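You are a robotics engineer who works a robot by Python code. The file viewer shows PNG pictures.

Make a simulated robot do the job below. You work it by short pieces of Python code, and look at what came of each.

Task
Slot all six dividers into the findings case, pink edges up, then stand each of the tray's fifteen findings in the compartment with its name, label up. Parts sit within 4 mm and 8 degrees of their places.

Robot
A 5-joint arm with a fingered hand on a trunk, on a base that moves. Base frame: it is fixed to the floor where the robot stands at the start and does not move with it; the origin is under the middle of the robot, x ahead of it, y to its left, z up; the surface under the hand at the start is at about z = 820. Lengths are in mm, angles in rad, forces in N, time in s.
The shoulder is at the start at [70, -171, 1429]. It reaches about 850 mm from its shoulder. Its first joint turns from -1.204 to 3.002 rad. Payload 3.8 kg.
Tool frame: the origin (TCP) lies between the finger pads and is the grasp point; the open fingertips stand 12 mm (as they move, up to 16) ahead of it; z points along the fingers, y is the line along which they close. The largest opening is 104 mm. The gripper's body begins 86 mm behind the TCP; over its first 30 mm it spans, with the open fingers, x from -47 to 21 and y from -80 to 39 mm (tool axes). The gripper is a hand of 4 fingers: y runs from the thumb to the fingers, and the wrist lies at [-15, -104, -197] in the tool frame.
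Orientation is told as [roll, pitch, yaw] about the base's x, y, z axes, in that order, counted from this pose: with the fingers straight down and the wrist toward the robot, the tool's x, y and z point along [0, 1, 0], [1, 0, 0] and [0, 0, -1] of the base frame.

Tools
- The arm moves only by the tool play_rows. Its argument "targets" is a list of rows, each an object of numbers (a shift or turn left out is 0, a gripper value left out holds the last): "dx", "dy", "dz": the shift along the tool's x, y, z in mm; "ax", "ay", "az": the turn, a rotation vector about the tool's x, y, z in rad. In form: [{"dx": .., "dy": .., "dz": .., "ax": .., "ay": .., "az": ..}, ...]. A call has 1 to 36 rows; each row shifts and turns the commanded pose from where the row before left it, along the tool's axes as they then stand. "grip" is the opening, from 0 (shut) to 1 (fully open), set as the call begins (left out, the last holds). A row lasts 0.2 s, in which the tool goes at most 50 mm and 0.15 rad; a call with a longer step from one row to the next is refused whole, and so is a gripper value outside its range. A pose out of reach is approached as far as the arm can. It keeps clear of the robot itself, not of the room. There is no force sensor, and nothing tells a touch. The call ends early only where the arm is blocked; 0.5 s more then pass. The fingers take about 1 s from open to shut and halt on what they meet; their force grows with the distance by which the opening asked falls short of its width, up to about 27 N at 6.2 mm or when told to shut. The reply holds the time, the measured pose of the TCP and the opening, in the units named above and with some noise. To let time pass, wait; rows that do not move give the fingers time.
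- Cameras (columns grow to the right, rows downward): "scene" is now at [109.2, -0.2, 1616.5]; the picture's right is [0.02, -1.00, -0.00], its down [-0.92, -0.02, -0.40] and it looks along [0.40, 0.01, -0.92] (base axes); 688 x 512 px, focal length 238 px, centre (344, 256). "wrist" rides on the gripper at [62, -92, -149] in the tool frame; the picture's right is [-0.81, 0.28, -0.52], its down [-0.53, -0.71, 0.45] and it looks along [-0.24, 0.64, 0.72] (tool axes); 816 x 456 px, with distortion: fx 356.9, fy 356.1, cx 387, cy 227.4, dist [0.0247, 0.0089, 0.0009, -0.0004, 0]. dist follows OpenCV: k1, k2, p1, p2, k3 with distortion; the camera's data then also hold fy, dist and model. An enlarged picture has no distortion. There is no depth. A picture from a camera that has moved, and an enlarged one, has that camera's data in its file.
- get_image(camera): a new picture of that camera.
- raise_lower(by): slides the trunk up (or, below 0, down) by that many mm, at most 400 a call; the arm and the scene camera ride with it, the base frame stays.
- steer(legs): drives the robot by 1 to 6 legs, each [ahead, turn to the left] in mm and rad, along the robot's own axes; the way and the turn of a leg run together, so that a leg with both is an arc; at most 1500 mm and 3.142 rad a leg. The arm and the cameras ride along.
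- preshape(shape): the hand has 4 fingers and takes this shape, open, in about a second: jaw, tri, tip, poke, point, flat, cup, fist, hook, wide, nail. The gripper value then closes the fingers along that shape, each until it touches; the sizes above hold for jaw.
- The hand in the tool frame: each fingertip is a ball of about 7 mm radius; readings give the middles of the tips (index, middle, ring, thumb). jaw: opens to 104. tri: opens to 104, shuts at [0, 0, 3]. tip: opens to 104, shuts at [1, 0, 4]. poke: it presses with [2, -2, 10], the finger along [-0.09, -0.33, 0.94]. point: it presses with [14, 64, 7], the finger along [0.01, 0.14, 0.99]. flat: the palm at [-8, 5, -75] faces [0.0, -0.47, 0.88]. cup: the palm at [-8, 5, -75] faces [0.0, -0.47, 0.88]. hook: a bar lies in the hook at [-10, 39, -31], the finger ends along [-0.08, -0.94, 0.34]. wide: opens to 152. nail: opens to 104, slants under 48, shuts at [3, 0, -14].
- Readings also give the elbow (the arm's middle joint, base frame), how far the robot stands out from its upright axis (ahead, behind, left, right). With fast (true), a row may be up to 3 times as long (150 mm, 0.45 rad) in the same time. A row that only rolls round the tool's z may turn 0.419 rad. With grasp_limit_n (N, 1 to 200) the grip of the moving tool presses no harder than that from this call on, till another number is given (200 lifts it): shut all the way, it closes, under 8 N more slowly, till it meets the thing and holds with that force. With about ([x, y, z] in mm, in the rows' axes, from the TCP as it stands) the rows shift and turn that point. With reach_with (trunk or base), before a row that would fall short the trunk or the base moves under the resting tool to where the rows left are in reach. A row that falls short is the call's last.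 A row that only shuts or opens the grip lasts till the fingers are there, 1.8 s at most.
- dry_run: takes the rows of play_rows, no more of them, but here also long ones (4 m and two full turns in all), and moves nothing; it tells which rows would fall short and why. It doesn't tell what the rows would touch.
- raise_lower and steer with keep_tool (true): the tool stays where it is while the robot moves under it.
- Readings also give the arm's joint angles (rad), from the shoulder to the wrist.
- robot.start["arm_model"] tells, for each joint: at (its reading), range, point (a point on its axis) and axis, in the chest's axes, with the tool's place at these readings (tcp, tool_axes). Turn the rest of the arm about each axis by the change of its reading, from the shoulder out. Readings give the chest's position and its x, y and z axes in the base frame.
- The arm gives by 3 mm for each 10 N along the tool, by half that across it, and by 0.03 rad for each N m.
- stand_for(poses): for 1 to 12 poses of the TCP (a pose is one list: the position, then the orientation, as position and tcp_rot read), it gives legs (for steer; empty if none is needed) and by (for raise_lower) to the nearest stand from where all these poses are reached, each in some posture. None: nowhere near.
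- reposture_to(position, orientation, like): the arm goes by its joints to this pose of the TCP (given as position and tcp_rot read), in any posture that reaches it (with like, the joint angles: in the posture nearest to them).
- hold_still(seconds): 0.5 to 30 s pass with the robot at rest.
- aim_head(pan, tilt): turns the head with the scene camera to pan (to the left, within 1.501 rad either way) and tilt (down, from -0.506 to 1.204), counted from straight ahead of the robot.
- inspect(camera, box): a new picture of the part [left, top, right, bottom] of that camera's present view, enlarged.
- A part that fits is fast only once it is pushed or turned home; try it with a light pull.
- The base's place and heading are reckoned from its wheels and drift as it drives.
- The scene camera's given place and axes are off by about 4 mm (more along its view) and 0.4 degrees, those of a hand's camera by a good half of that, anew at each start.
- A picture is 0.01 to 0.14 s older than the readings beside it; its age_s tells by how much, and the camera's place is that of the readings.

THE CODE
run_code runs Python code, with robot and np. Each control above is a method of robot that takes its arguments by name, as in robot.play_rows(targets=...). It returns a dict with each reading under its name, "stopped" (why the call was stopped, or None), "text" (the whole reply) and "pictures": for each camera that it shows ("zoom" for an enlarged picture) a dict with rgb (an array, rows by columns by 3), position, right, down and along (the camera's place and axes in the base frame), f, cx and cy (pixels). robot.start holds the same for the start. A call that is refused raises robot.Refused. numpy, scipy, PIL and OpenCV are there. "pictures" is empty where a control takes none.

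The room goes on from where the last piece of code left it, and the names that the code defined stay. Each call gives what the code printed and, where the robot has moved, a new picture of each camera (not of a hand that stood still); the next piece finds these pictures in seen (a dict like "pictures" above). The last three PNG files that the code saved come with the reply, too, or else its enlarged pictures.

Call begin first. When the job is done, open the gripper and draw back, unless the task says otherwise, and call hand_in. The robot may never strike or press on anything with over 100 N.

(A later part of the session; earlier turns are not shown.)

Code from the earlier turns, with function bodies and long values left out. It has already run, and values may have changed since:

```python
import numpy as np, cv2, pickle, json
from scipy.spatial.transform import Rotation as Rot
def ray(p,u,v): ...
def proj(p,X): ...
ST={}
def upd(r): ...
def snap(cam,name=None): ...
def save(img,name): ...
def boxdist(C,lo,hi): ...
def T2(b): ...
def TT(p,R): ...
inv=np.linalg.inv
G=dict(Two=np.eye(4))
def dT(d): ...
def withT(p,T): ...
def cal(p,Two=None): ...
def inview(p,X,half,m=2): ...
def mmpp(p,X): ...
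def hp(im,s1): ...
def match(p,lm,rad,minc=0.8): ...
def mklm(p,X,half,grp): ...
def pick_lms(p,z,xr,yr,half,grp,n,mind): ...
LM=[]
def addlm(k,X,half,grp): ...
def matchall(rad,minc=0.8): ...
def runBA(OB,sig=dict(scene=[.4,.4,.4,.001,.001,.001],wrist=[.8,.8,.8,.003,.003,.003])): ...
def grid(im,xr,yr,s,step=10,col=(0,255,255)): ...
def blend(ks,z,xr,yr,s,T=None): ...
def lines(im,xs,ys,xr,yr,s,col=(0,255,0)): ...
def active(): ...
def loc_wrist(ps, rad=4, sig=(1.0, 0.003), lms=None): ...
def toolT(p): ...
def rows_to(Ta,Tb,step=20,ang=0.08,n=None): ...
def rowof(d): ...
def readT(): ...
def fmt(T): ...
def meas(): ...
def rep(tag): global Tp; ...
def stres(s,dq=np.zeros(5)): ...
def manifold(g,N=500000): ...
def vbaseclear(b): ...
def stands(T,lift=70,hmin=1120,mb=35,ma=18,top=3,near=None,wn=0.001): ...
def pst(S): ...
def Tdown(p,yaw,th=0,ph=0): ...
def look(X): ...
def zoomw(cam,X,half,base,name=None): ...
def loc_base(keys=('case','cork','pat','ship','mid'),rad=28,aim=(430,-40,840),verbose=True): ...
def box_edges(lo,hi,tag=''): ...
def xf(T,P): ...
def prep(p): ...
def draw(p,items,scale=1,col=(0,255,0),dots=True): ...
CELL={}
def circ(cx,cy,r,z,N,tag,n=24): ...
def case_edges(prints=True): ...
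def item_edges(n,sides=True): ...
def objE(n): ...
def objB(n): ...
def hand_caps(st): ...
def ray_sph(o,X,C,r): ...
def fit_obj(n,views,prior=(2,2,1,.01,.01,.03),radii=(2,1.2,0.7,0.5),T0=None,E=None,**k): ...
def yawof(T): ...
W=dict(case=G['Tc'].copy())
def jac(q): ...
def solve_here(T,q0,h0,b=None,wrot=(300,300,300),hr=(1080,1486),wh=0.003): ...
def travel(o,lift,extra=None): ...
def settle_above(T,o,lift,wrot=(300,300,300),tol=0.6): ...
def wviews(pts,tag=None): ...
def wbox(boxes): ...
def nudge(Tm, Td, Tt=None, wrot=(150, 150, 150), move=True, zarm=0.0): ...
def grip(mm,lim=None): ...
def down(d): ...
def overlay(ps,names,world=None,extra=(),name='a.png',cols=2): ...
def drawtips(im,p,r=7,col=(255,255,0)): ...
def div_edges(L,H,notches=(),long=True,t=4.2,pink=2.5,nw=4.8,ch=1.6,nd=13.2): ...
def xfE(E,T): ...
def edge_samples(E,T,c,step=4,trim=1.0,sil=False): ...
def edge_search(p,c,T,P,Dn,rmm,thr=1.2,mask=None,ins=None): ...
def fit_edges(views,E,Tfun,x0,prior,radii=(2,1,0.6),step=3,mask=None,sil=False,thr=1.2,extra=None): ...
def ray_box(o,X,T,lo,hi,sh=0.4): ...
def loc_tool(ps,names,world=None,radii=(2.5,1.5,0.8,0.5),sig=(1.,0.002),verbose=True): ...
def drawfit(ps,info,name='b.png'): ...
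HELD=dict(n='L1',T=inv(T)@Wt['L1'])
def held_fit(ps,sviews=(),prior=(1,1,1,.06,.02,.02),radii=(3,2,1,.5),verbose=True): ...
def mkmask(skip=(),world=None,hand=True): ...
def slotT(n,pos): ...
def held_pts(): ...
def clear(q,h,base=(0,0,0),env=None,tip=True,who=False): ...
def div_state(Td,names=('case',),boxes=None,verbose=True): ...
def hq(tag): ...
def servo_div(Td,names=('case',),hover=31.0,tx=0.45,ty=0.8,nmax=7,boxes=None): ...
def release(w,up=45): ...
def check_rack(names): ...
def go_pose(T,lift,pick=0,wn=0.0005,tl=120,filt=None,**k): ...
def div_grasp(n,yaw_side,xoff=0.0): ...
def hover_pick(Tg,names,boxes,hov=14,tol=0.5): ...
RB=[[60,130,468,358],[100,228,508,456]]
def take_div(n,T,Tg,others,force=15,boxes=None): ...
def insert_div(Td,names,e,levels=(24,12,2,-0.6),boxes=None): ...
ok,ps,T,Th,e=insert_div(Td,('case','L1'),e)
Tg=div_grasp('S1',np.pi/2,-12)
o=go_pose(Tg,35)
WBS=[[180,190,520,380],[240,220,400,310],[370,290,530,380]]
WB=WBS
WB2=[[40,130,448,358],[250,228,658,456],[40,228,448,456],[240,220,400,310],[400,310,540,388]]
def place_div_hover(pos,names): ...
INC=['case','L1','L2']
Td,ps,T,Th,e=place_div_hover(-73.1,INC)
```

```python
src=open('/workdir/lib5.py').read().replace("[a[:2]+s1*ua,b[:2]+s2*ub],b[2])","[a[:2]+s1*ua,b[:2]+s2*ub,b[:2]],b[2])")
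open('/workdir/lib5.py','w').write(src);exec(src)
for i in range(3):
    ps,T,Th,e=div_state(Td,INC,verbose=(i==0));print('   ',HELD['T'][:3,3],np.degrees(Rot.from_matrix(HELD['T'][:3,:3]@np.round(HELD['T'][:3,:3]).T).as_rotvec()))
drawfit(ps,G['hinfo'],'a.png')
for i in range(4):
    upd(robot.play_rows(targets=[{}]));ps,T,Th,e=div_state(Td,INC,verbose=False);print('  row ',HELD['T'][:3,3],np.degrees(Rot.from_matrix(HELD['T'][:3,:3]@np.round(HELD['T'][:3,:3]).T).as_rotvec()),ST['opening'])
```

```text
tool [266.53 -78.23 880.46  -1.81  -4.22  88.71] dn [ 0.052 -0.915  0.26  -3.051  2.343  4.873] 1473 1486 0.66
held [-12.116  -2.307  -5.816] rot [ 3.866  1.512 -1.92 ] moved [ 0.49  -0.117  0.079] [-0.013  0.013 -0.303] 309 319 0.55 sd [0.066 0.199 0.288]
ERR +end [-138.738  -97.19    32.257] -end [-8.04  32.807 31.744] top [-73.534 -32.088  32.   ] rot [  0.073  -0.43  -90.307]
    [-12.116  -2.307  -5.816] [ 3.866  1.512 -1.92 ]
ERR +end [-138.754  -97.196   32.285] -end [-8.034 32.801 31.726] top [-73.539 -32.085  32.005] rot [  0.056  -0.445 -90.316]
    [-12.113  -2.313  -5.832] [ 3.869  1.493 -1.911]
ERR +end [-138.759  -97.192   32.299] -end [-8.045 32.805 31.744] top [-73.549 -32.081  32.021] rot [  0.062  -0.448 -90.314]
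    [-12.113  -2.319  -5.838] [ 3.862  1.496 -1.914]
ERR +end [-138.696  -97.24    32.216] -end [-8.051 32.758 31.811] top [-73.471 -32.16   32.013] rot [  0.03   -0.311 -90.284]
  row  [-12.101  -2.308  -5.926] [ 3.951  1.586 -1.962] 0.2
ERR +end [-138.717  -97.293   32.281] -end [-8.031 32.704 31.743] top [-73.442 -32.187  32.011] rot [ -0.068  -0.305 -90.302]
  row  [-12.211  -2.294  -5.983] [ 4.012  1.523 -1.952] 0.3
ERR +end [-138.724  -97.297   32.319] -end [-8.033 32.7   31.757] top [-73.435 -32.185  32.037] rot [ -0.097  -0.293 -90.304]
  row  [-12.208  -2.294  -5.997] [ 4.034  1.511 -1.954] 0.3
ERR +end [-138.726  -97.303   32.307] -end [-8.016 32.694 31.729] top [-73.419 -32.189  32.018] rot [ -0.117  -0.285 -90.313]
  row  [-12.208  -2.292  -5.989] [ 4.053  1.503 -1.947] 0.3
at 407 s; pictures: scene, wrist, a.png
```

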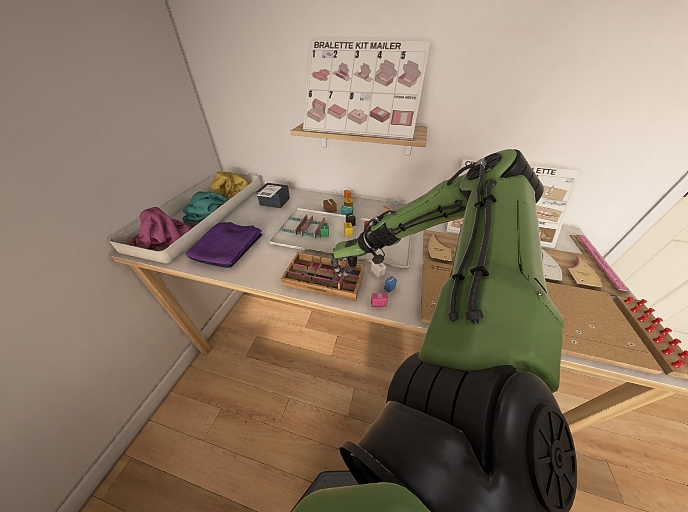

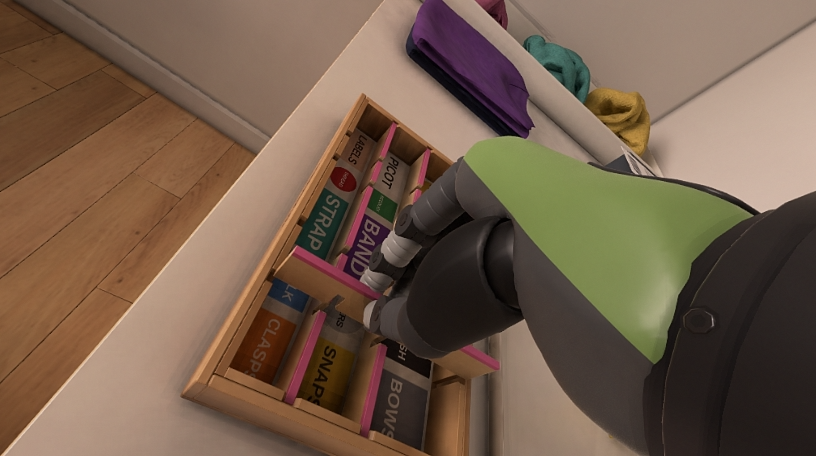

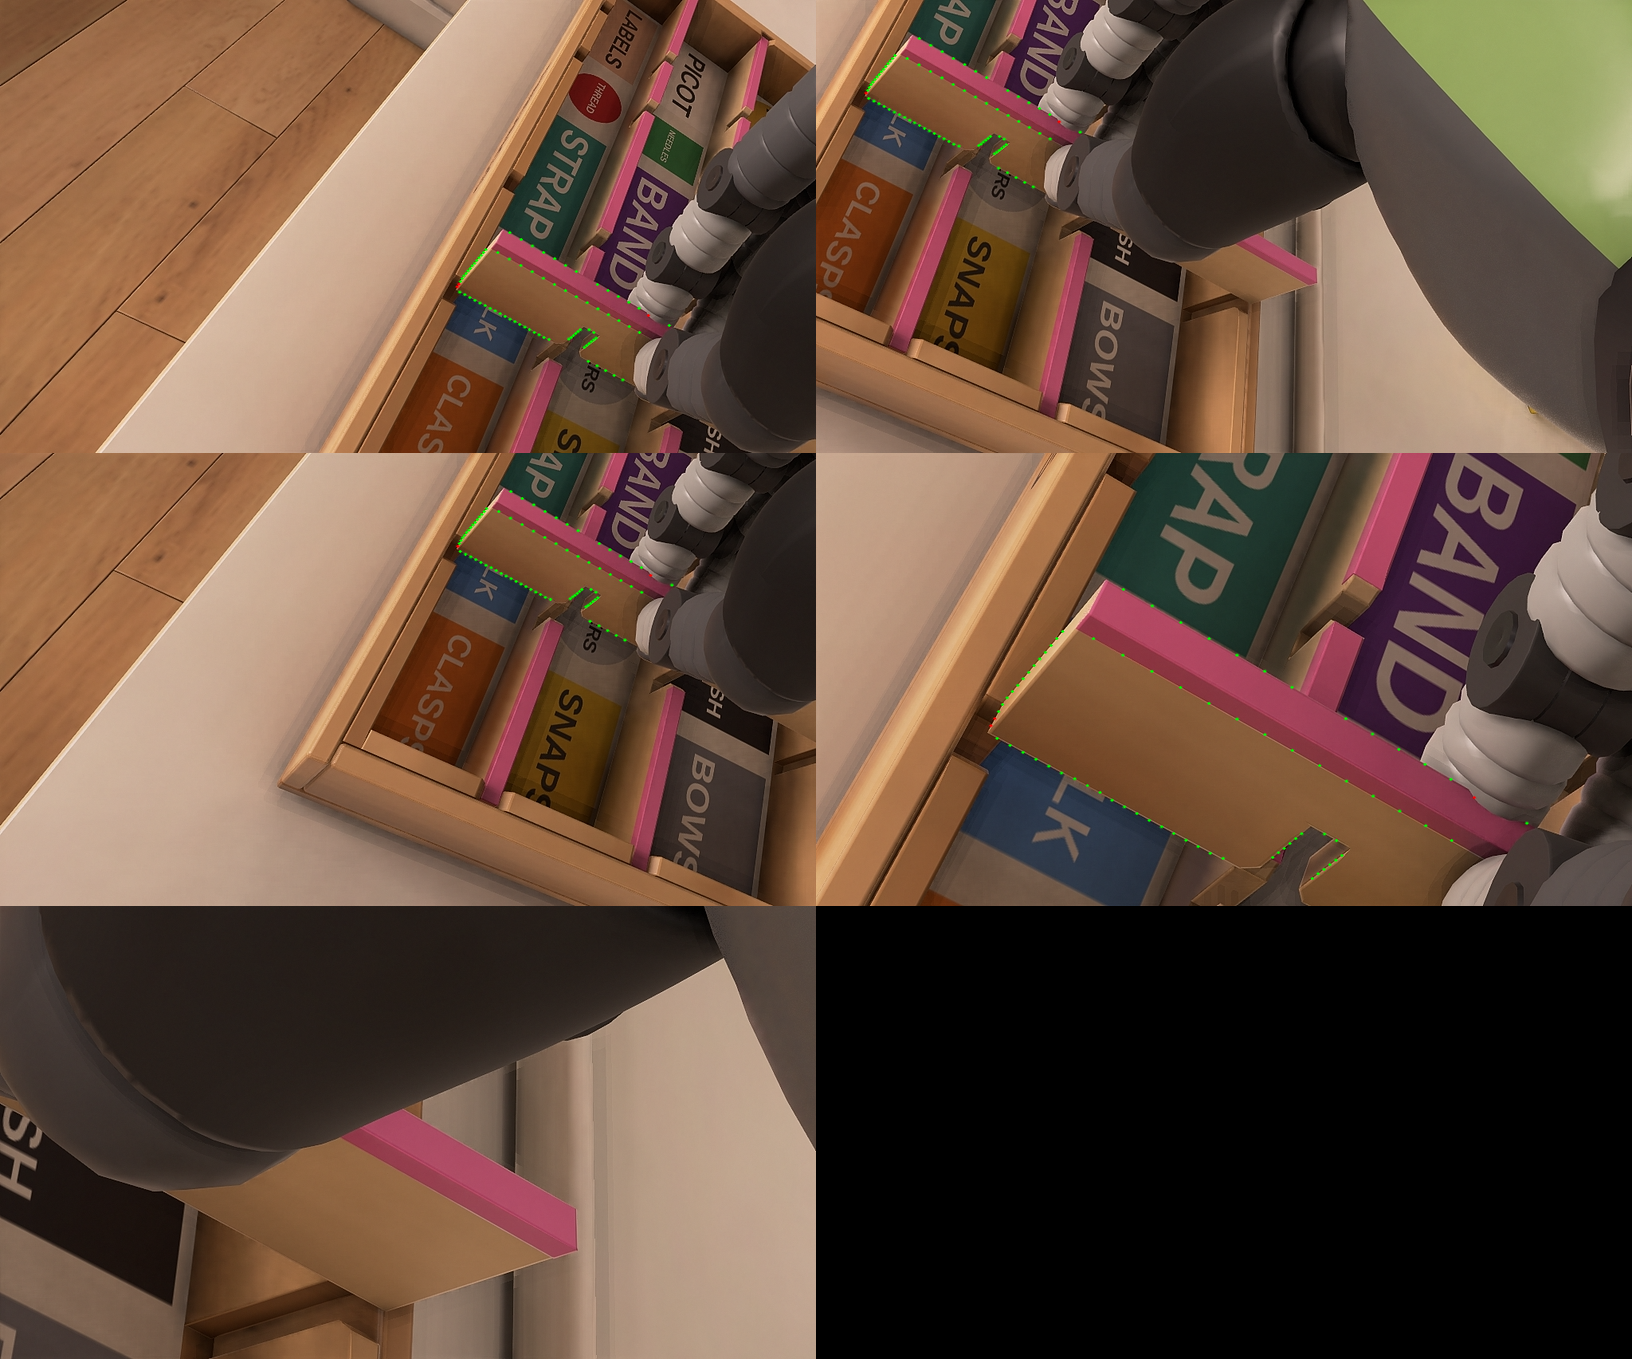

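```python
HP=np.array([(458,160),(468,136),(515,131),(590,158),(680,178),(756,206),(830,186),(830,470),(634,470),(585,424),(545,384),(524,326),(450,340),(404,325),(415,262),(465,222)],np.float32)
_hm=np.zeros((456,816),np.uint8);cv2.fillPoly(_hm,[HP.astype(np.int32)],1)
def hand_caps(st):
    f=np.array(st['fingertips']);C=[];r=[]
    def seg(a,b,ra,rb):
        for t in np.linspace(0,1,max(2,int(np.linalg.norm(np.array(b)-a)/4))): C.append(np.array(a)*(1-t)+np.array(b)*t);r.append(ra*(1-t)+rb*t)
    for t in f[:3]:
        if t[2]>-25: seg(t,t+[0,11,-12.5],8.5,9.5);seg(t+[0,11,-12.5],t+[0,18,-37],9.5,10);seg(t+[0,18,-37],[t[0],30,-78],10,12)
        else: seg(t,[t[0],0,-40],9,10);seg([t[0],0,-40],[t[0],24,-38],10,11);seg([t[0],24,-38],[t[0],30,-78],11,12)
    t=f[3];k=np.array([1,-27.5+0.5*t[1],-48]);seg(t,t+[0,-9,-18],9.5,10.5);seg(t+[0,-9,-18],k,10.5,11.5);seg(k+[0,4,-12],[3,-15,-98],12,16)
    return np.array(C),np.array(r)
def held_fit(ps,sviews=(),prior=(1,1,1,.05,.02,.03),radii=(3,2,1,.5),verbose=True):
    n=HELD['n'];vs=list(ps)+list(sviews);Tt=toolT(ps[0]);T0=HELD['T']
    f=np.array(ps[0]['st']['fingertips'])
    def extra(x):
        P=xf(inv(T0@dT(x)),[0,-0.3,3.5])[0]
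        return np.array([P[1]/0.35]) if n not in CELL else np.array([0.])
    x,info=fit_edges(vs,objE(n),lambda x,k:Tt@T0@dT(x),np.zeros(6),prior,radii,mask=mkmask([n]),extra=extra)
    HELD['T']=T0@dT(x);H=HELD['T'];G['hinfo']=info
    if verbose: print('held',H[:3,3],'rot',np.degrees(Rot.from_matrix(H[:3,:3]@np.round(H[:3,:3]).T).as_rotvec()) if abs(abs(np.linalg.det(np.round(H[:3,:3])))-1)<1e-6 else '', 'moved',x[:3],np.degrees(x[3:]),info['n'],info['tot'],round(info['rms'],2),'sd',info['sd'][:3])
    return Tt@H
Td=slotT('S1',-73.1)
HELD['T'][:3,3]=[-13,-0.2,-2.2]
for i in range(3): Th=held_fit(ps)
drawfit(ps,G['hinfo'],'a.png')
b=snap('wrist');b['Two']=G['Two'];c=cal(b);uu,vv=np.meshgrid(np.arange(0,816,3),np.arange(0,456,3))
X=np.array([ray(c,u,v)[0]+400*ray(c,u,v)[1] for u,v in zip(uu.ravel()[::1],vv.ravel()[::1]) if 330<u<600 and 120<v<440])
m=mkmask(list(W)+['S1'])(c,X,None);im=b['rgb'].copy()
for u,v in proj(c,X[m]).astype(int): im[v,u]=(0,255,255)
save(cv2.resize(im[120:440,330:600],None,fx=3,fy=3),'b.png')
ps,T,Th,e=div_state(Td,INC)
```

```text
held [-13.22    0.01   -2.093] rot [ 4.919  1.984 -2.269] moved [ 0.229  0.209 -0.086] [-0.862  0.484  0.328] 377 409 0.72 sd [0.064 0.178 0.251]
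held [-13.223   0.016  -2.084] rot [ 4.924  1.985 -2.268] moved [ 0.004  0.006 -0.009] [-0.005  0.001 -0.001] 377 409 0.72 sd [0.067 0.181 0.248]
held [-13.229   0.029  -2.061] rot [ 4.927  1.972 -2.261] moved [ 0.007  0.015 -0.021] [-0.004 -0.012 -0.007] 378 409 0.72 sd [0.067 0.18  0.247]
tool [266.55 -78.08 880.24  -1.86  -4.22  88.7 ] dn [-0.051 -0.811  0.527 -3.093  3.076  4.419] 1583 1593 0.69
held [-13.229   0.029  -2.063] rot [ 4.93   1.971 -2.262] moved [-0.     0.     0.002] [-0.003 -0.001  0.   ] 378 409 0.72 sd [0.067 0.181 0.248]
ERR +end [ 1.338  1.942 28.038] -end [ 1.339  1.914 28.458] top [ 1.422  2.267 28.246] rot [-0.746  0.185  0.013]
at 407 s; pictures: a.png, b.png
```

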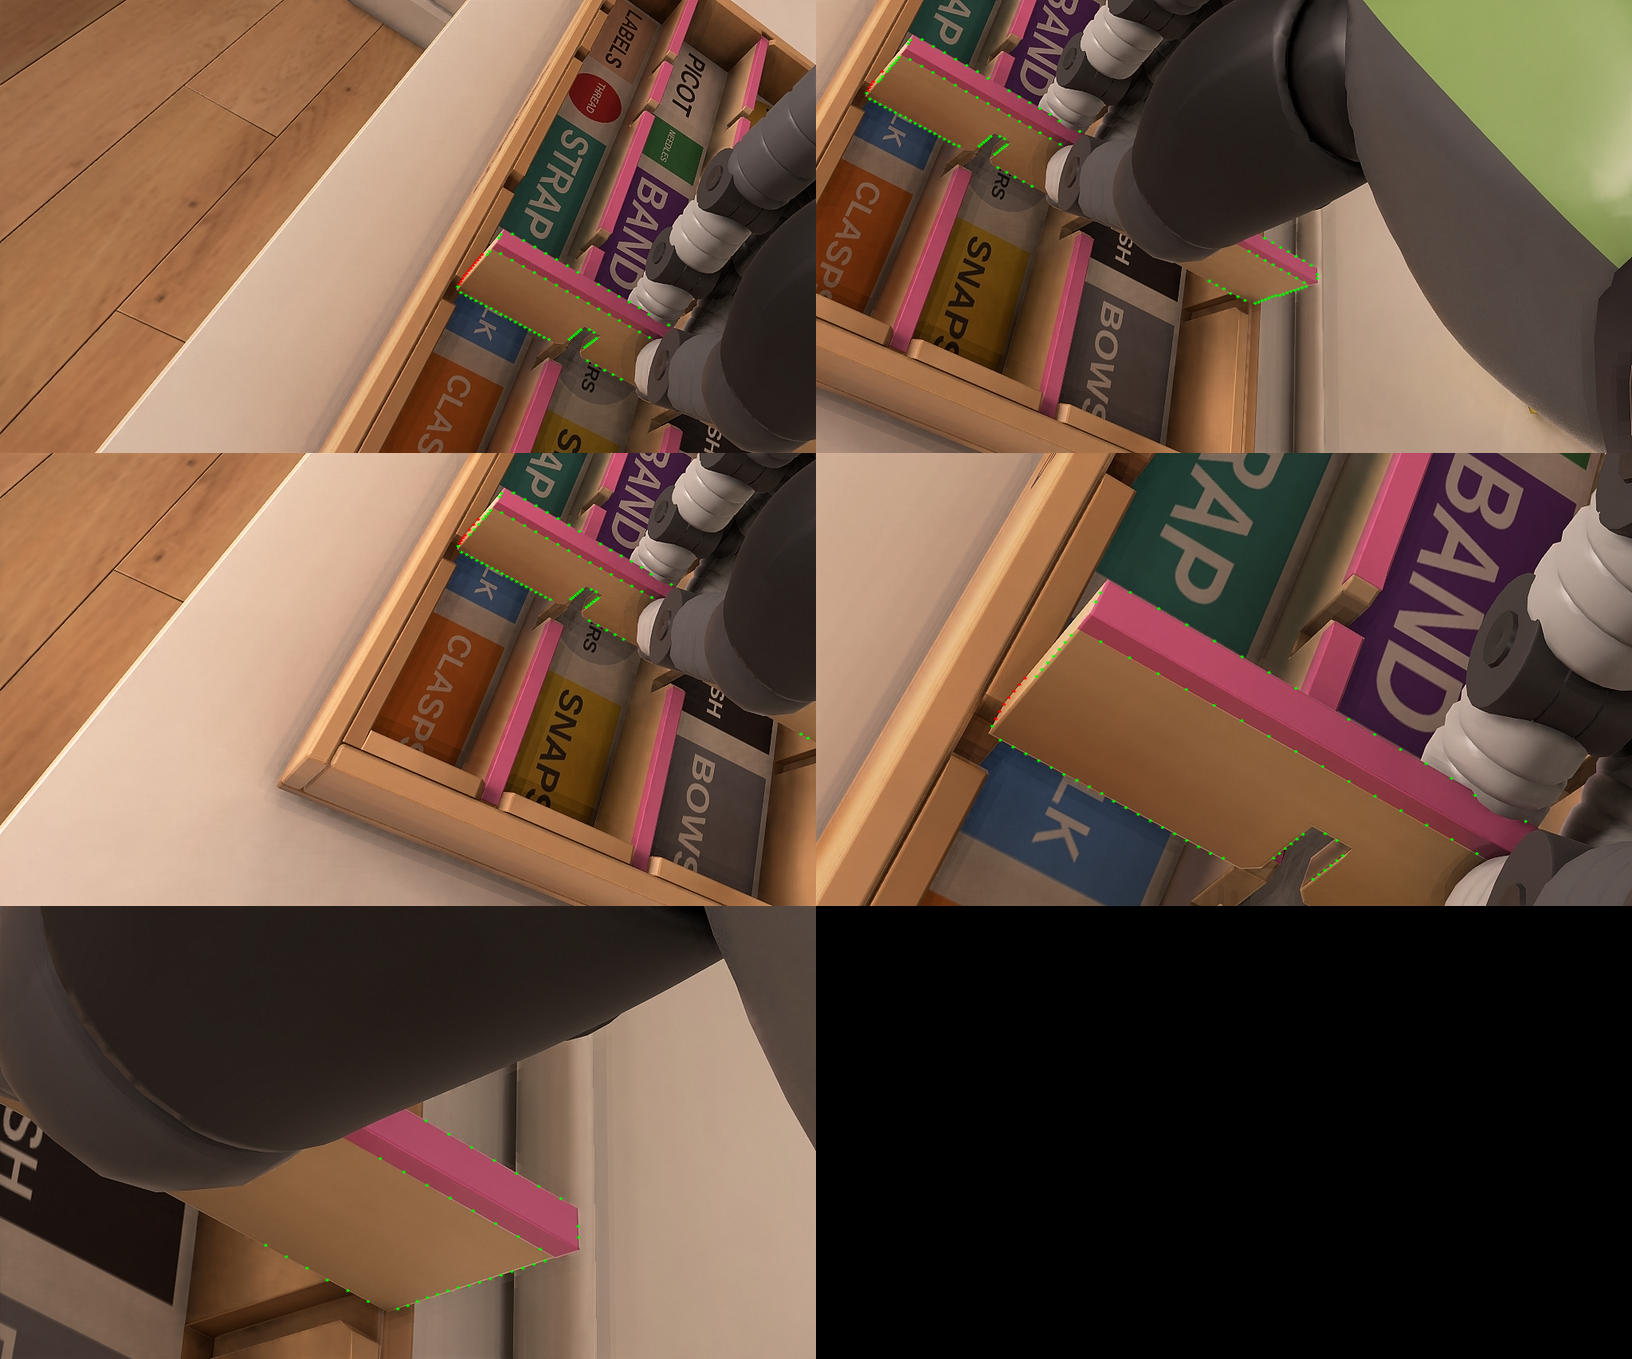

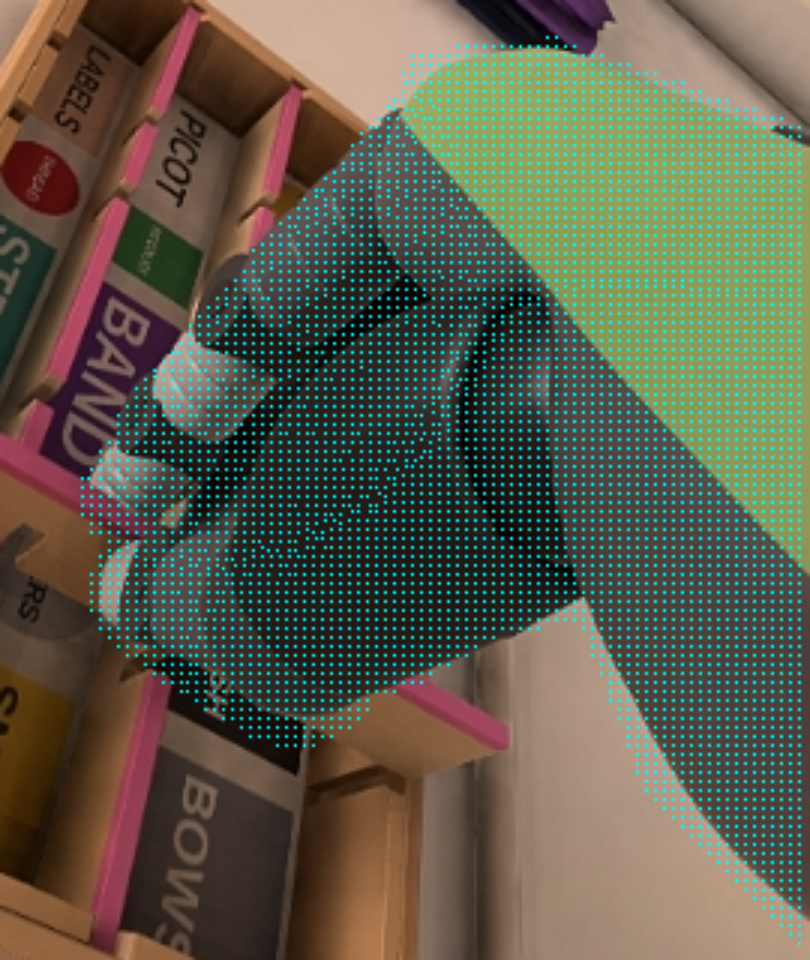

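```python
def edge_samples(E,T,c,step=4,trim=1.0,sil=False):
    o=(inv(T)@np.r_[c['position'],1])[:3];P=[];Dn=[];Id=[]
    for k,(P0,P1,N,tag) in enumerate(E):
        L=np.linalg.norm(P1-P0);st=step if L>30 else min(step,1.5);n=max(1,int((L-2*trim)/st)+1);t=(trim+(np.arange(n)+.5)/n*(L-2*trim))/L;X=P0+np.outer(t,P1-P0)
        v=o-X;v/=np.linalg.norm(v,axis=1)[:,None]
        if N is not None:
            d=np.array([v@nn for nn in N])
            if len(N)>1:
                s_=(d.min(0)<0.0)&(d.max(0)>0.01)
                m=s_ if (sil or (not isinstance(tag,str) and tag[2])) else s_|(d.min(0)>0.25)
            else: m=d[0]>0.12
        else: m=np.ones(n,bool)
        P.append(X[m]);Dn.append(np.tile((P1-P0)/L,(m.sum(),1)));Id+=[k]*int(m.sum())
    return np.vstack(P),np.vstack(Dn),np.array(Id,int)
down(-7)
ps,T,Th,e=div_state(Td,INC)
ps,T,Th,e=servo_div(Td,INC,ty=0.7)
drawfit(ps,G['hinfo'],'a.png');print(G['hinfo']['n'],G['hinfo']['tot'],HELD['T'][:3,3])
```

```text
tool [266.62 -78.16 885.22  -1.82  -4.24  88.73] dn [-0.663 -0.282  0.26  -2.673  3.96   2.675] 1459 1477 0.66
held [-13.173   0.085  -2.039] rot [ 4.624  1.082 -2.779] moved [-0.053  0.06  -0.02 ] [ 0.279 -0.916  0.483] 404 407 0.69 sd [0.037 0.118 0.165]
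ERR +end [ 1.764  2.669 33.985] -end [ 1.779  1.452 32.416] top [ 1.456  2.258 33.198] rot [-0.437 -0.694  0.534]
ERR +end [ 1.771  2.674 33.975] -end [ 1.786  1.466 32.389] top [ 1.459  2.27  33.179] rot [-0.444 -0.701  0.53 ]
nudge ep [ -1.666  -2.097 -33.186] ew [ 0.444  0.701 -0.53 ] dq [ 0.003 -0.015  0.001  0.003  0.002] arm dz -1.9 left [0.01  0.001 0.   ]
ERR +end [ 1.049 -0.231 32.582] -end [ 1.049 -0.39  32.641] top [ 1.061 -0.294 32.611] rot [-0.036  0.026  0.07 ]
nudge ep [ -0.974   0.294 -32.614] ew [ 0.036 -0.026 -0.07 ] dq [ 0.    -0.001  0.005 -0.006 -0.   ] arm dz -0.4 left [ 0.001 -0.003 -0.   ]
ERR +end [ 0.164  0.062 29.868] -end [ 0.164 -0.22  29.97 ] top [ 0.185 -0.056 29.919] rot [-0.051  0.045  0.124]
406 411 [-13.178   0.092  -2.06 ]
at 411 s; pictures: scene, wrist, a.png
```

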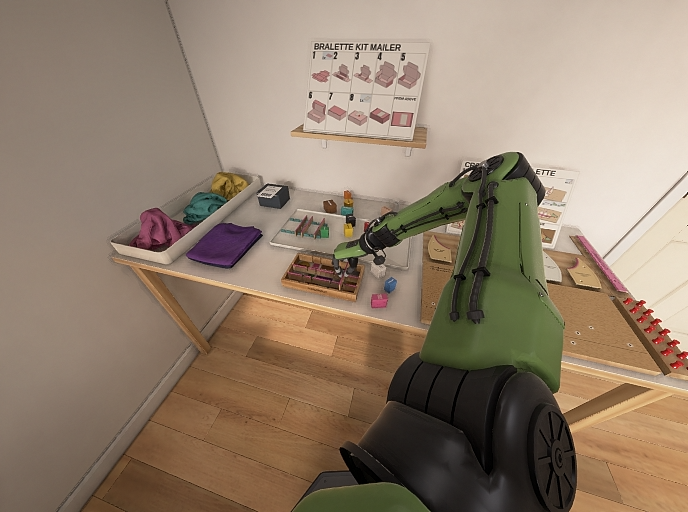

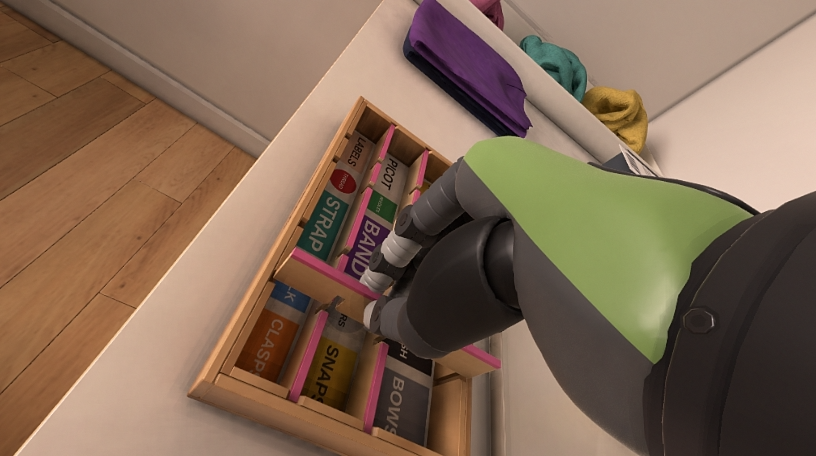

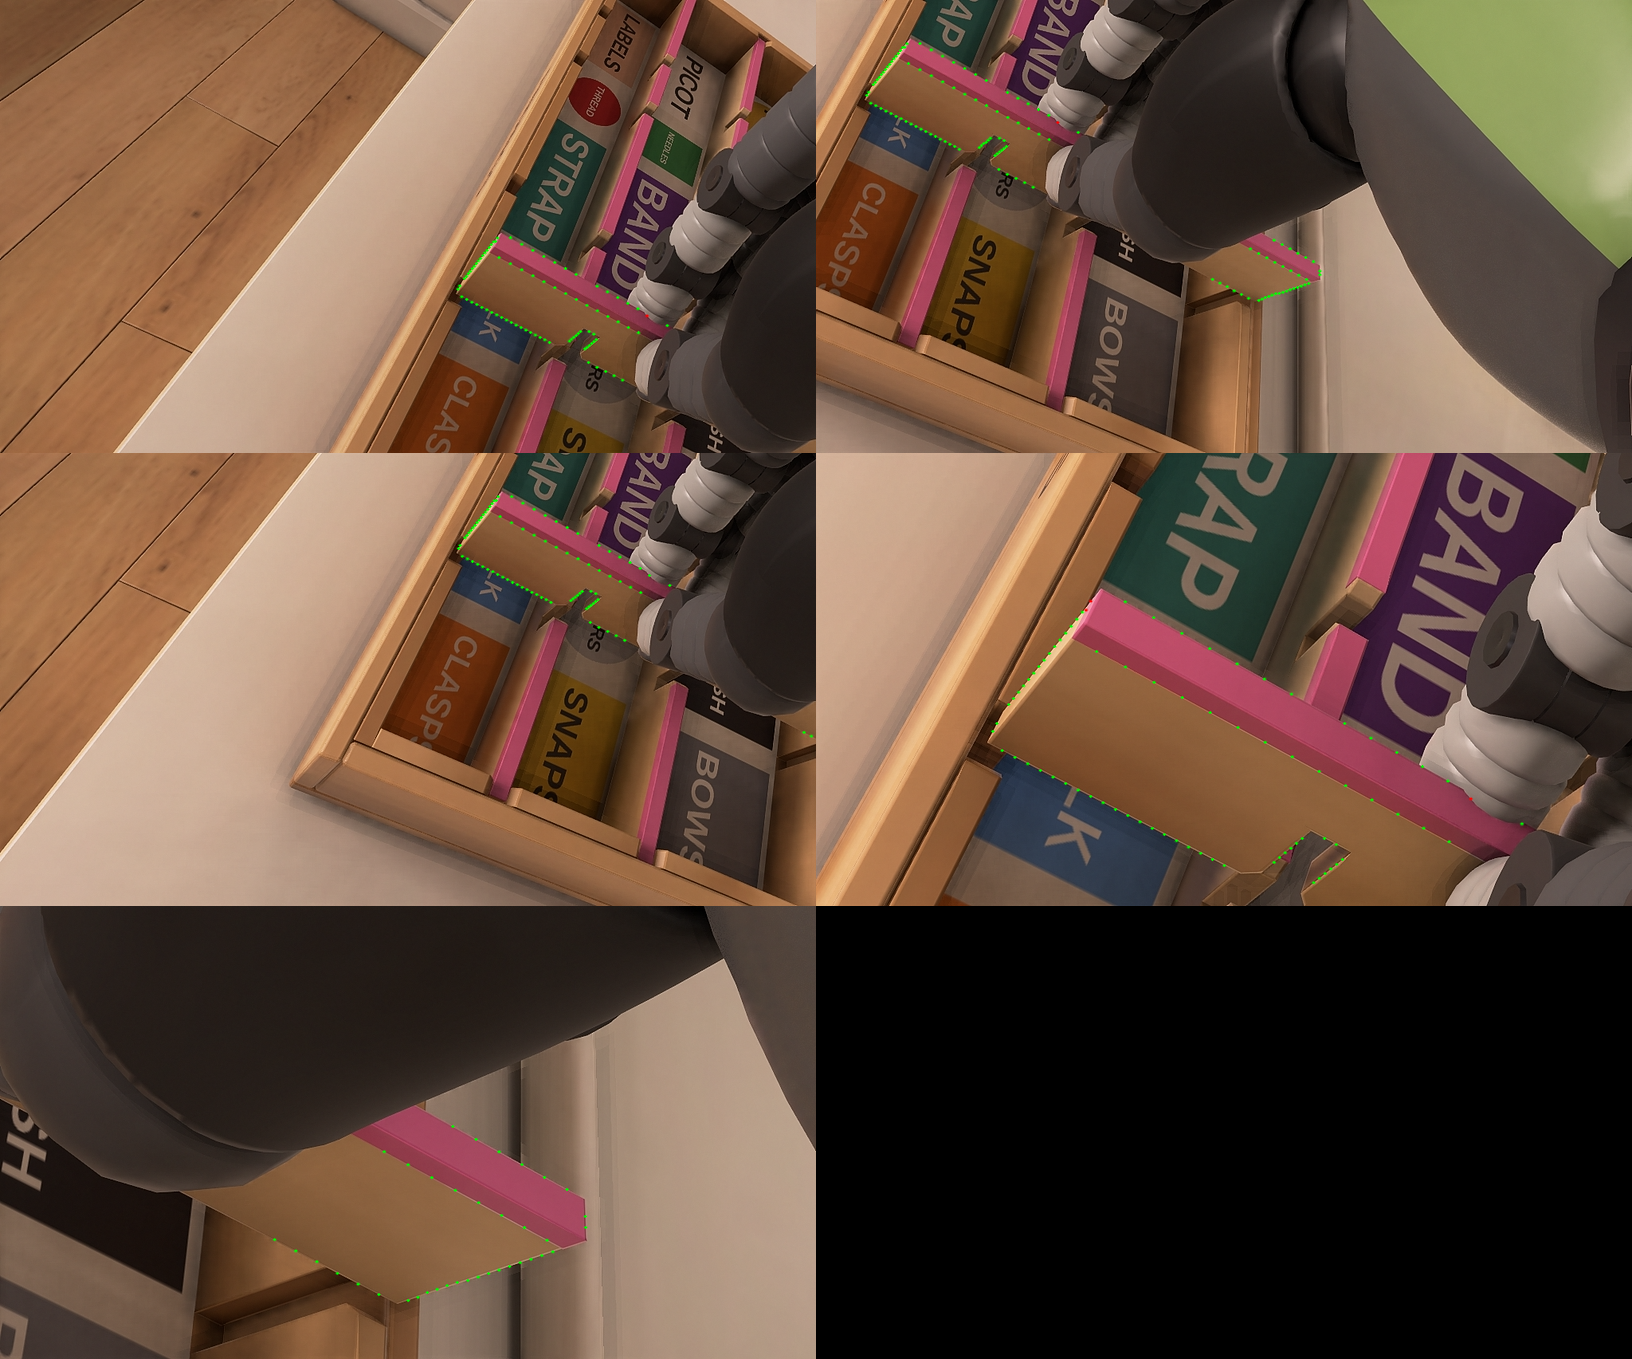

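```python
ok,ps,T,Th,e=insert_div(Td,INC,e,levels=(24,17,10,3,-0.6))
print(ok)
overlay([ps[1],ps[3]],[],extra=[(objE('S1'),Th,(0,255,255))])
```

```text
ERR +end [ 0.179 -0.194 23.792] -end [ 0.18  -0.548 24.223] top [ 0.265 -0.337 24.007] rot [-0.075  0.19   0.156]
ERR +end [-0.106  0.11  17.499] -end [-0.106 -0.302 17.699] top [-0.066 -0.021 17.599] rot [-0.165  0.088  0.182]
ERR +end [-0.164  0.432  9.144] -end [-0.164  0.418  9.07 ] top [-0.179  0.334  9.107] rot [ 0.2   -0.033  0.006]
ERR +end [0.229 0.523 2.414] -end [0.229 0.121 2.483] top [0.243 0.194 2.448] rot [0.282 0.031 0.177]
ERR +end [-1.057 -0.465 -2.778] -end [-0.965 -2.77   1.548] top [-0.184  0.419 -0.709] rot [-4.477  1.866  1.09 ]
True
at 414 s; pictures: scene, wrist, a.png
```

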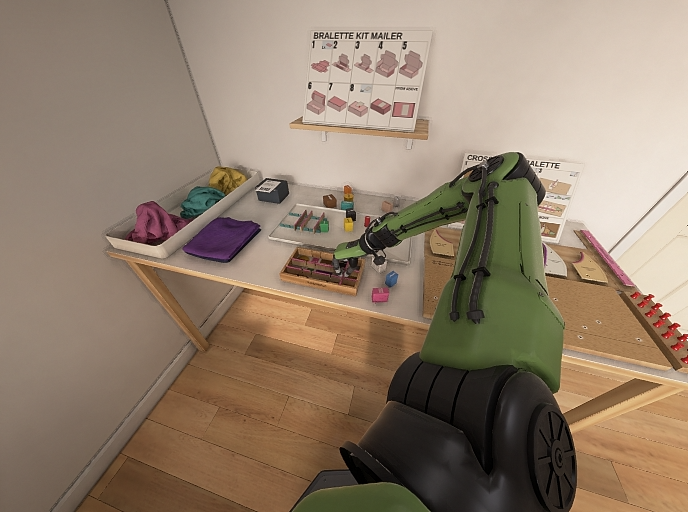

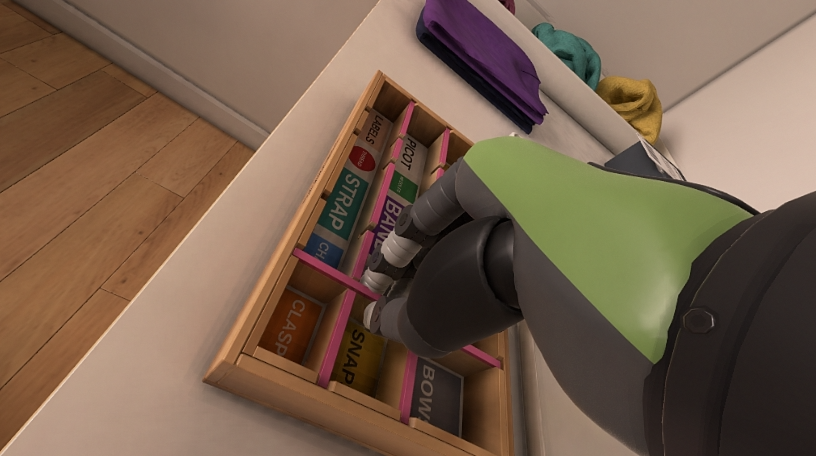

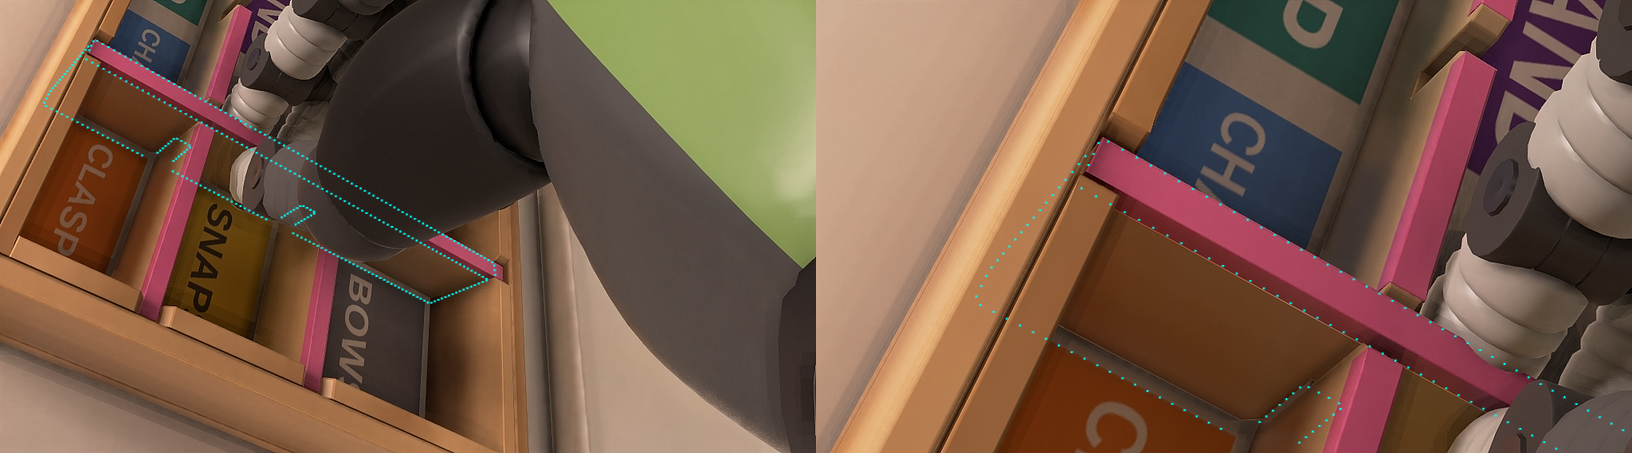

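```python
SLOT={'L1':8,'L2':-32,'S1':-73}
def pinkE(n): return [e for e in objE(n) if not isinstance(e[3],str)]
def check_divs(ps,names=None):
    for n in (names or SLOT):
        T0=slotT(n,SLOT[n])
        x,info=fit_edges(ps,pinkE(n),lambda x,k:T0@dT(x),np.zeros(6),(.6,.25,2,.003,.02,.003),(2,1,.5),mask=mkmask([n]))
        a=122 if n[0]=='L' else 65
        print(n,'dx %.2f dy %.2f'%tuple(x[:2]),'z at ends %.2f %.2f'%(x[2]-a*x[4],x[2]+a*x[4]),info['n'],info['tot'])
        if info['n']>20: W[n]=T0@TT([x[0],0,0],np.eye(3))
W['S1']=Td;release(11)
ps=wbox(WB2[:3]);T=loc_tool(ps,['case']);check_divs(ps);INC.append('S1')
down(-80);save(ps[2],'a.png')
```

```text
tool [264.48 -81.04 896.68  -1.    -4.67  88.22] dn [-1.407 -0.954  0.872 -0.514  3.821  3.495] 811 816 0.53
L1 dx 0.10 dy 0.19 z at ends -0.29 -0.42 111 111
L2 dx -0.05 dy 0.08 z at ends 0.02 -0.13 306 306
S1 dx 0.00 dy -0.17 z at ends -0.86 -0.32 118 118
at 418 s; pictures: scene, wrist, a.png
```

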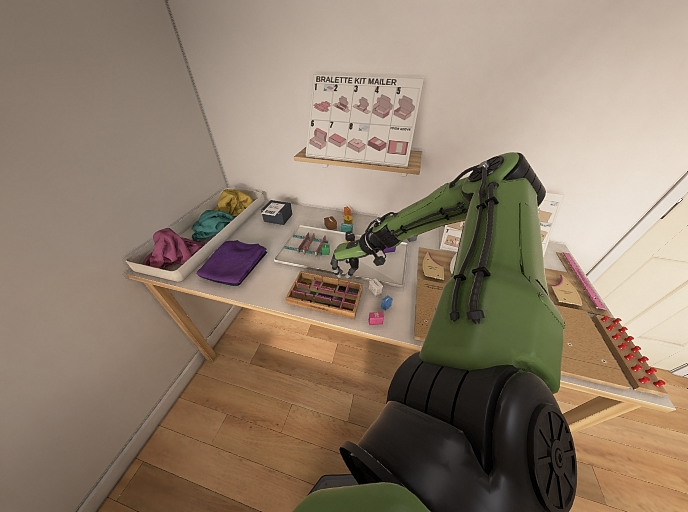

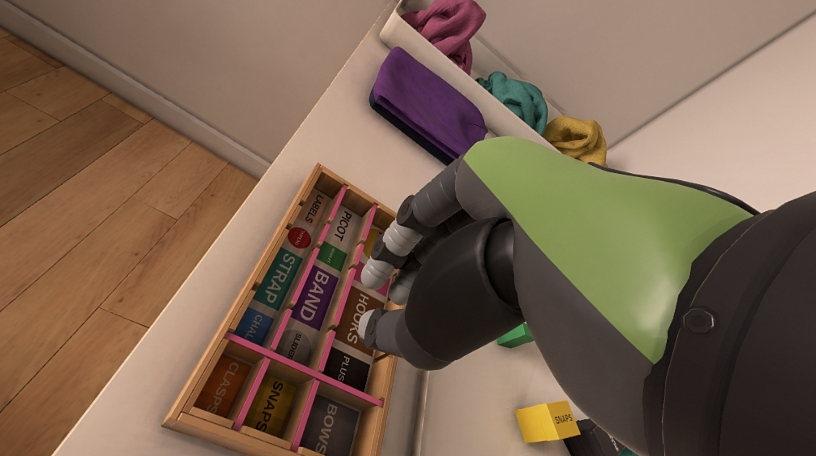

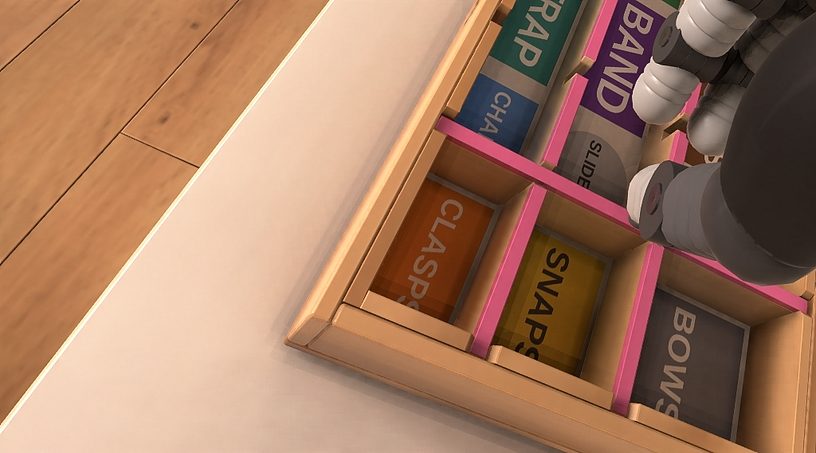

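```python
def check_case():
    for l in LM:
        if l['grp']=='floor': l['off']=True
    sv=loc_base(rad=5);c=[p for p in sv[1:] if inview(cal(p),W['case'][:3,3],10)]
    T0=W['case'];x,info=fit_edges(c,objE('case'),lambda x,k:T0@T2(x),np.zeros(3),(2,2,.01),(2,1,.5),mask=mkmask([]))
    print('case shift',x,info['n'],info['tot']);return x,info
x,info=check_case()
Tg=div_grasp('S4',-np.pi/2,-11.5);Tg[2,3]-=1.0;print(fmt(Tg))
o=go_pose(Tg,35)
q,h=settle_above(Tg,o,35)
ps,T=hover_pick(Tg,['S2','S3','S4','NEEDLES'],RB,tol=0.7);print(fmt(Tg),ST['opening'],ST['fingertips'])
def hand_gap(Tt,st=None,skip=()):
    C,r=hand_caps(st or ST);C=xf(Tt,C);out=[]
    for n,Tn in W.items():
        if n in skip: continue
        Cl=xf(inv(Tn),C);out.append((round(float(min((boxdist(Cl,lo,hi)-r+1.5).min() for lo,hi in objB(n))),1),n))
    return sorted(out)[:3]
print(hand_gap(Tg))
overlay(ps,['S2','S3','S4','NEEDLES'])
```

```text
loc {'RINGS': 1, 'PLUSH': 1, 'cork': 5, 'PICOT': 1, 'STRAP': 1, 'pat': 1, 'NEEDLES': 2, 'HOOKS': 1} rms 0.20 dn [ 0.002 -0.095 -0.267  0.542  0.01  -0.002] base [-357.537 -294.015    1.096]
case shift [0.823 0.023 0.005] 804 844
[547.69 106.14 853.16   0.     0.   -89.15]
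  b [-185.   52.] 66 q [ 0.68  0.75  0.39 -1.58  2.07] h 1327 score 2.56 arm 120 base 232 self 173 room 4.0 dh 25 dq 0.09
  b [-202.  190.] 58 q [ 0.66  0.79  0.34 -1.43  1.93] h 1335 score 2.53 arm 120 base 261 self 172 room 4.1 dh 22 dq 0.08
  b [-135.  -76.] 73 q [ 0.72  0.68  0.39 -1.67  2.23] h 1337 score 2.50 arm 120 base 172 self 175 room 3.7 dh 24 dq 0.09
legs [[0.0, 0.013], [388.01, 0.0], [0.0, 0.036]]
base [-181.891   62.912    1.139] wanted [-185.233   52.243    1.146]
loc {'BOWS': 2, 'RINGS': 1, 'THREAD': 1, 'cork': 18, 'BAND': 1, 'ship': 3, 'CLASPS': 1, 'LABELS': 1, 'SLIDERS': 1, 'pat': 7} rms 0.09 dn [-0.     0.01   0.029  0.124  0.092 -0.082] base [-184.309   53.435    1.141]
ik q [ 0.68   0.747  0.403 -1.583  2.07 ] h 1328.3 ep [-0. -0. -0.] er [ 0. -0.  0.] clear (110.58670860266312, 'br1', 16)
tool [547.83 104.85 889.2    0.31  -0.04 -89.25] dn [ 0.656 -1.036  0.023  2.095  1.199  1.777] 342 350 0.87
nudge ep [ -0.142   1.293 -36.035] ew [ 0.038 -0.305 -0.098] dq [ 0.004  0.001  0.003 -0.008 -0.006] arm dz 2.1 left [-0.003 -0.002  0.   ]
tool [547.19 105.79 866.12  -0.04   0.21 -89.22] dn [-0.134 -0.941 -0.526  3.136  0.635  1.514] 293 316 0.72
[547.69 106.14 853.16   0.     0.   -89.15] 11.0 [[8.8, 12.6, 4.3], [-8.9, 12.3, 3.6], [-26.0, -6.3, -55.1], [-0.1, -13.1, 3.3]]
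[(3.1, 'S4'), (12.9, 'NEEDLES'), (25.9, 'S3')]
at 435 s; pictures: scene, wrist, a.png
```

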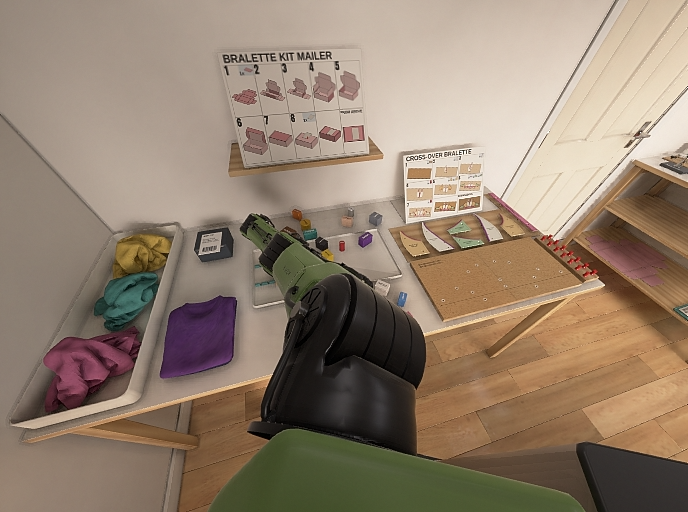

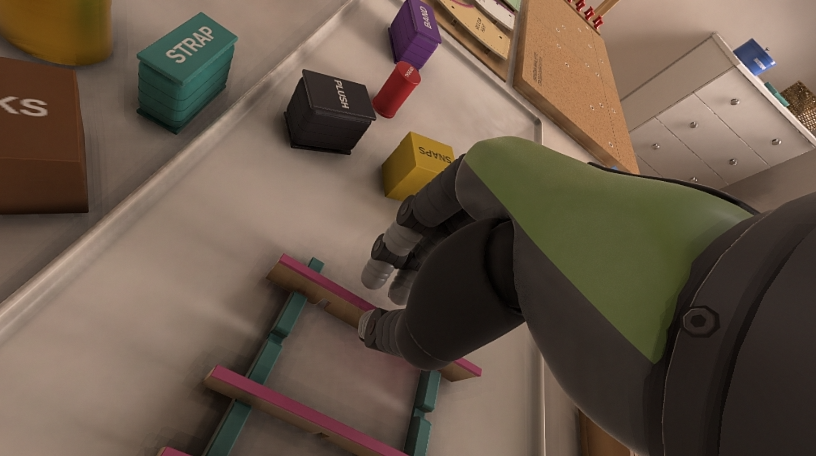

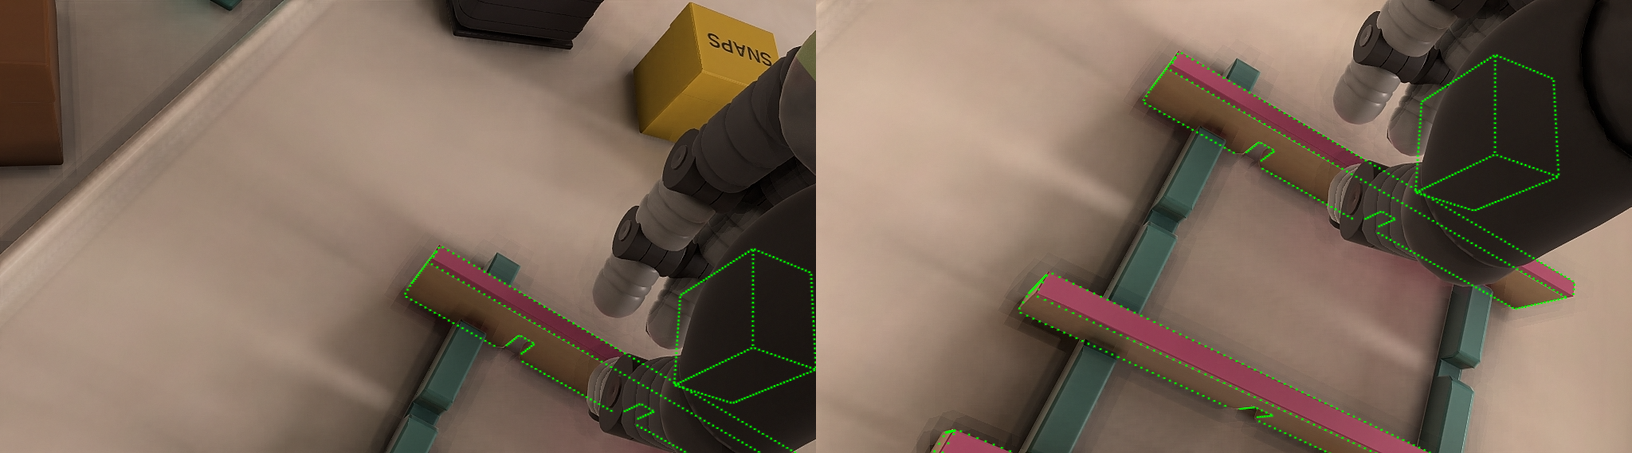

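```python
def move_case(x):
    D=W['case']@T2(x)@inv(W['case'])
    for n in INC: W[n]=D@W[n]
    for l in LM:
        if l['grp'] in INC or l['grp']=='floor': l['X']=xf(D,l['X'])[0]
move_case(x)
ps,Th=take_div('S4',T,Tg,['S2','S3'])
def place_div_hover(pos,names):
    n=HELD['n'];Td=slotT(n,pos);Tp=Td@inv(HELD['T']);print(fmt(Tp))
    o=go_pose(Tp,40,tl=130,filt=lambda s:s['h']<1350)
    ps=wbox(WB);held_fit(ps);Tp=Td@inv(HELD['T'])
    q,h=settle_above(Tp,o,44);G['Td']=Td
    return (Td,)+servo_div(Td,names,ty=0.7)
Td,ps,T,Th,e=place_div_hover(-33,INC)
drawfit(ps[1:2]+ps[3:],dict(ob=[],r=[]),'a.png');overlay([ps[1],ps[3]],INC,extra=[(objE('S4'),Th,(0,255,255))]);print(HELD['T'][:3,3],G['hinfo']['n'],G['hinfo']['tot'])
```

```text
tool [547.29 105.62 853.59  -0.13   0.17 -89.26] dn [ 0.168 -0.883 -1.192  4.24   0.569  1.247] 299 322 0.74
at depth [-0.41   0.518 -0.423]
opening 0.4 [[9.2, 5.4, 4.6], [-9.3, 6.6, 3.3], [-25.0, -6.8, -61.2], [-0.7, -6.8, 3.2]]
held [-10.939   0.238  -1.526] rot [ 2.5   -1.33  -0.791] moved [-0.155  0.742  0.681] [-2.779 -1.5    0.686] 239 246 0.76 sd [0.047 0.122 0.21 ]
held [-11.117   0.41   -1.792] rot [ 3.734 -1.213 -1.527] moved [0.186 0.158 0.269] [-1.224  0.109  0.753] 238 245 0.81 sd [0.047 0.137 0.214]
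[267.6  -40.92 852.88   1.12  -3.72  89.58]
  b [-206.   35.] 44 q [-1.05  1.56  1.78  0.29  0.9 ] h 1316 score 2.90 arm 118 base 298 self 155 room 7.3 dh 7 dq 0.04
  b [-309.   62.] 53 q [-1.02  1.45  1.31  0.68  0.94] h 1322 score 2.88 arm 118 base 379 self 147 room 12.8 dh 8 dq 0.04
  b [-151.  -76.] 56 q [-1.04  1.36  2.01 -0.05  0.89] h 1326 score 2.87 arm 118 base 218 self 138 room 8.2 dh 9 dq 0.04
legs [[-120.0, 0.0], [0.0, 0.142], [95.46, 0.0], [0.0, -0.519]]
base [-206.765   36.703    0.757] wanted [-206.185   34.89     0.764]
Traceback (most recent call last):
  File "code68", line 15, in <module>
    Td,ps,T,Th,e=place_div_hover(-33,INC)
                 ~~~~~~~~~~~~~~~^^^^^^^^^
  File "code68", line 11, in place_div_hover
    o=go_pose(Tp,40,tl=130,filt=lambda s:s['h']<1350)
  File "code56", line 5, in go_pose
    pst(S[:max(3,pick+1)]);o=S[pick];travel(o,tl,held_pts());loc_base();G['o']=o
                                     ~~~~~~^^^^^^^^^^^^^^^^^
  File "code24", line 4, in goq_steps
    for i in range(1,n+1): goq(qa+(q-qa)*i/n)
                           ~~~^^^^^^^^^^^^^^^
Refused: it found no way there; nothing moved
at 448 s; pictures: scene, wrist, 896_zoom.png, 897_zoom.png, 898_zoom.png
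```

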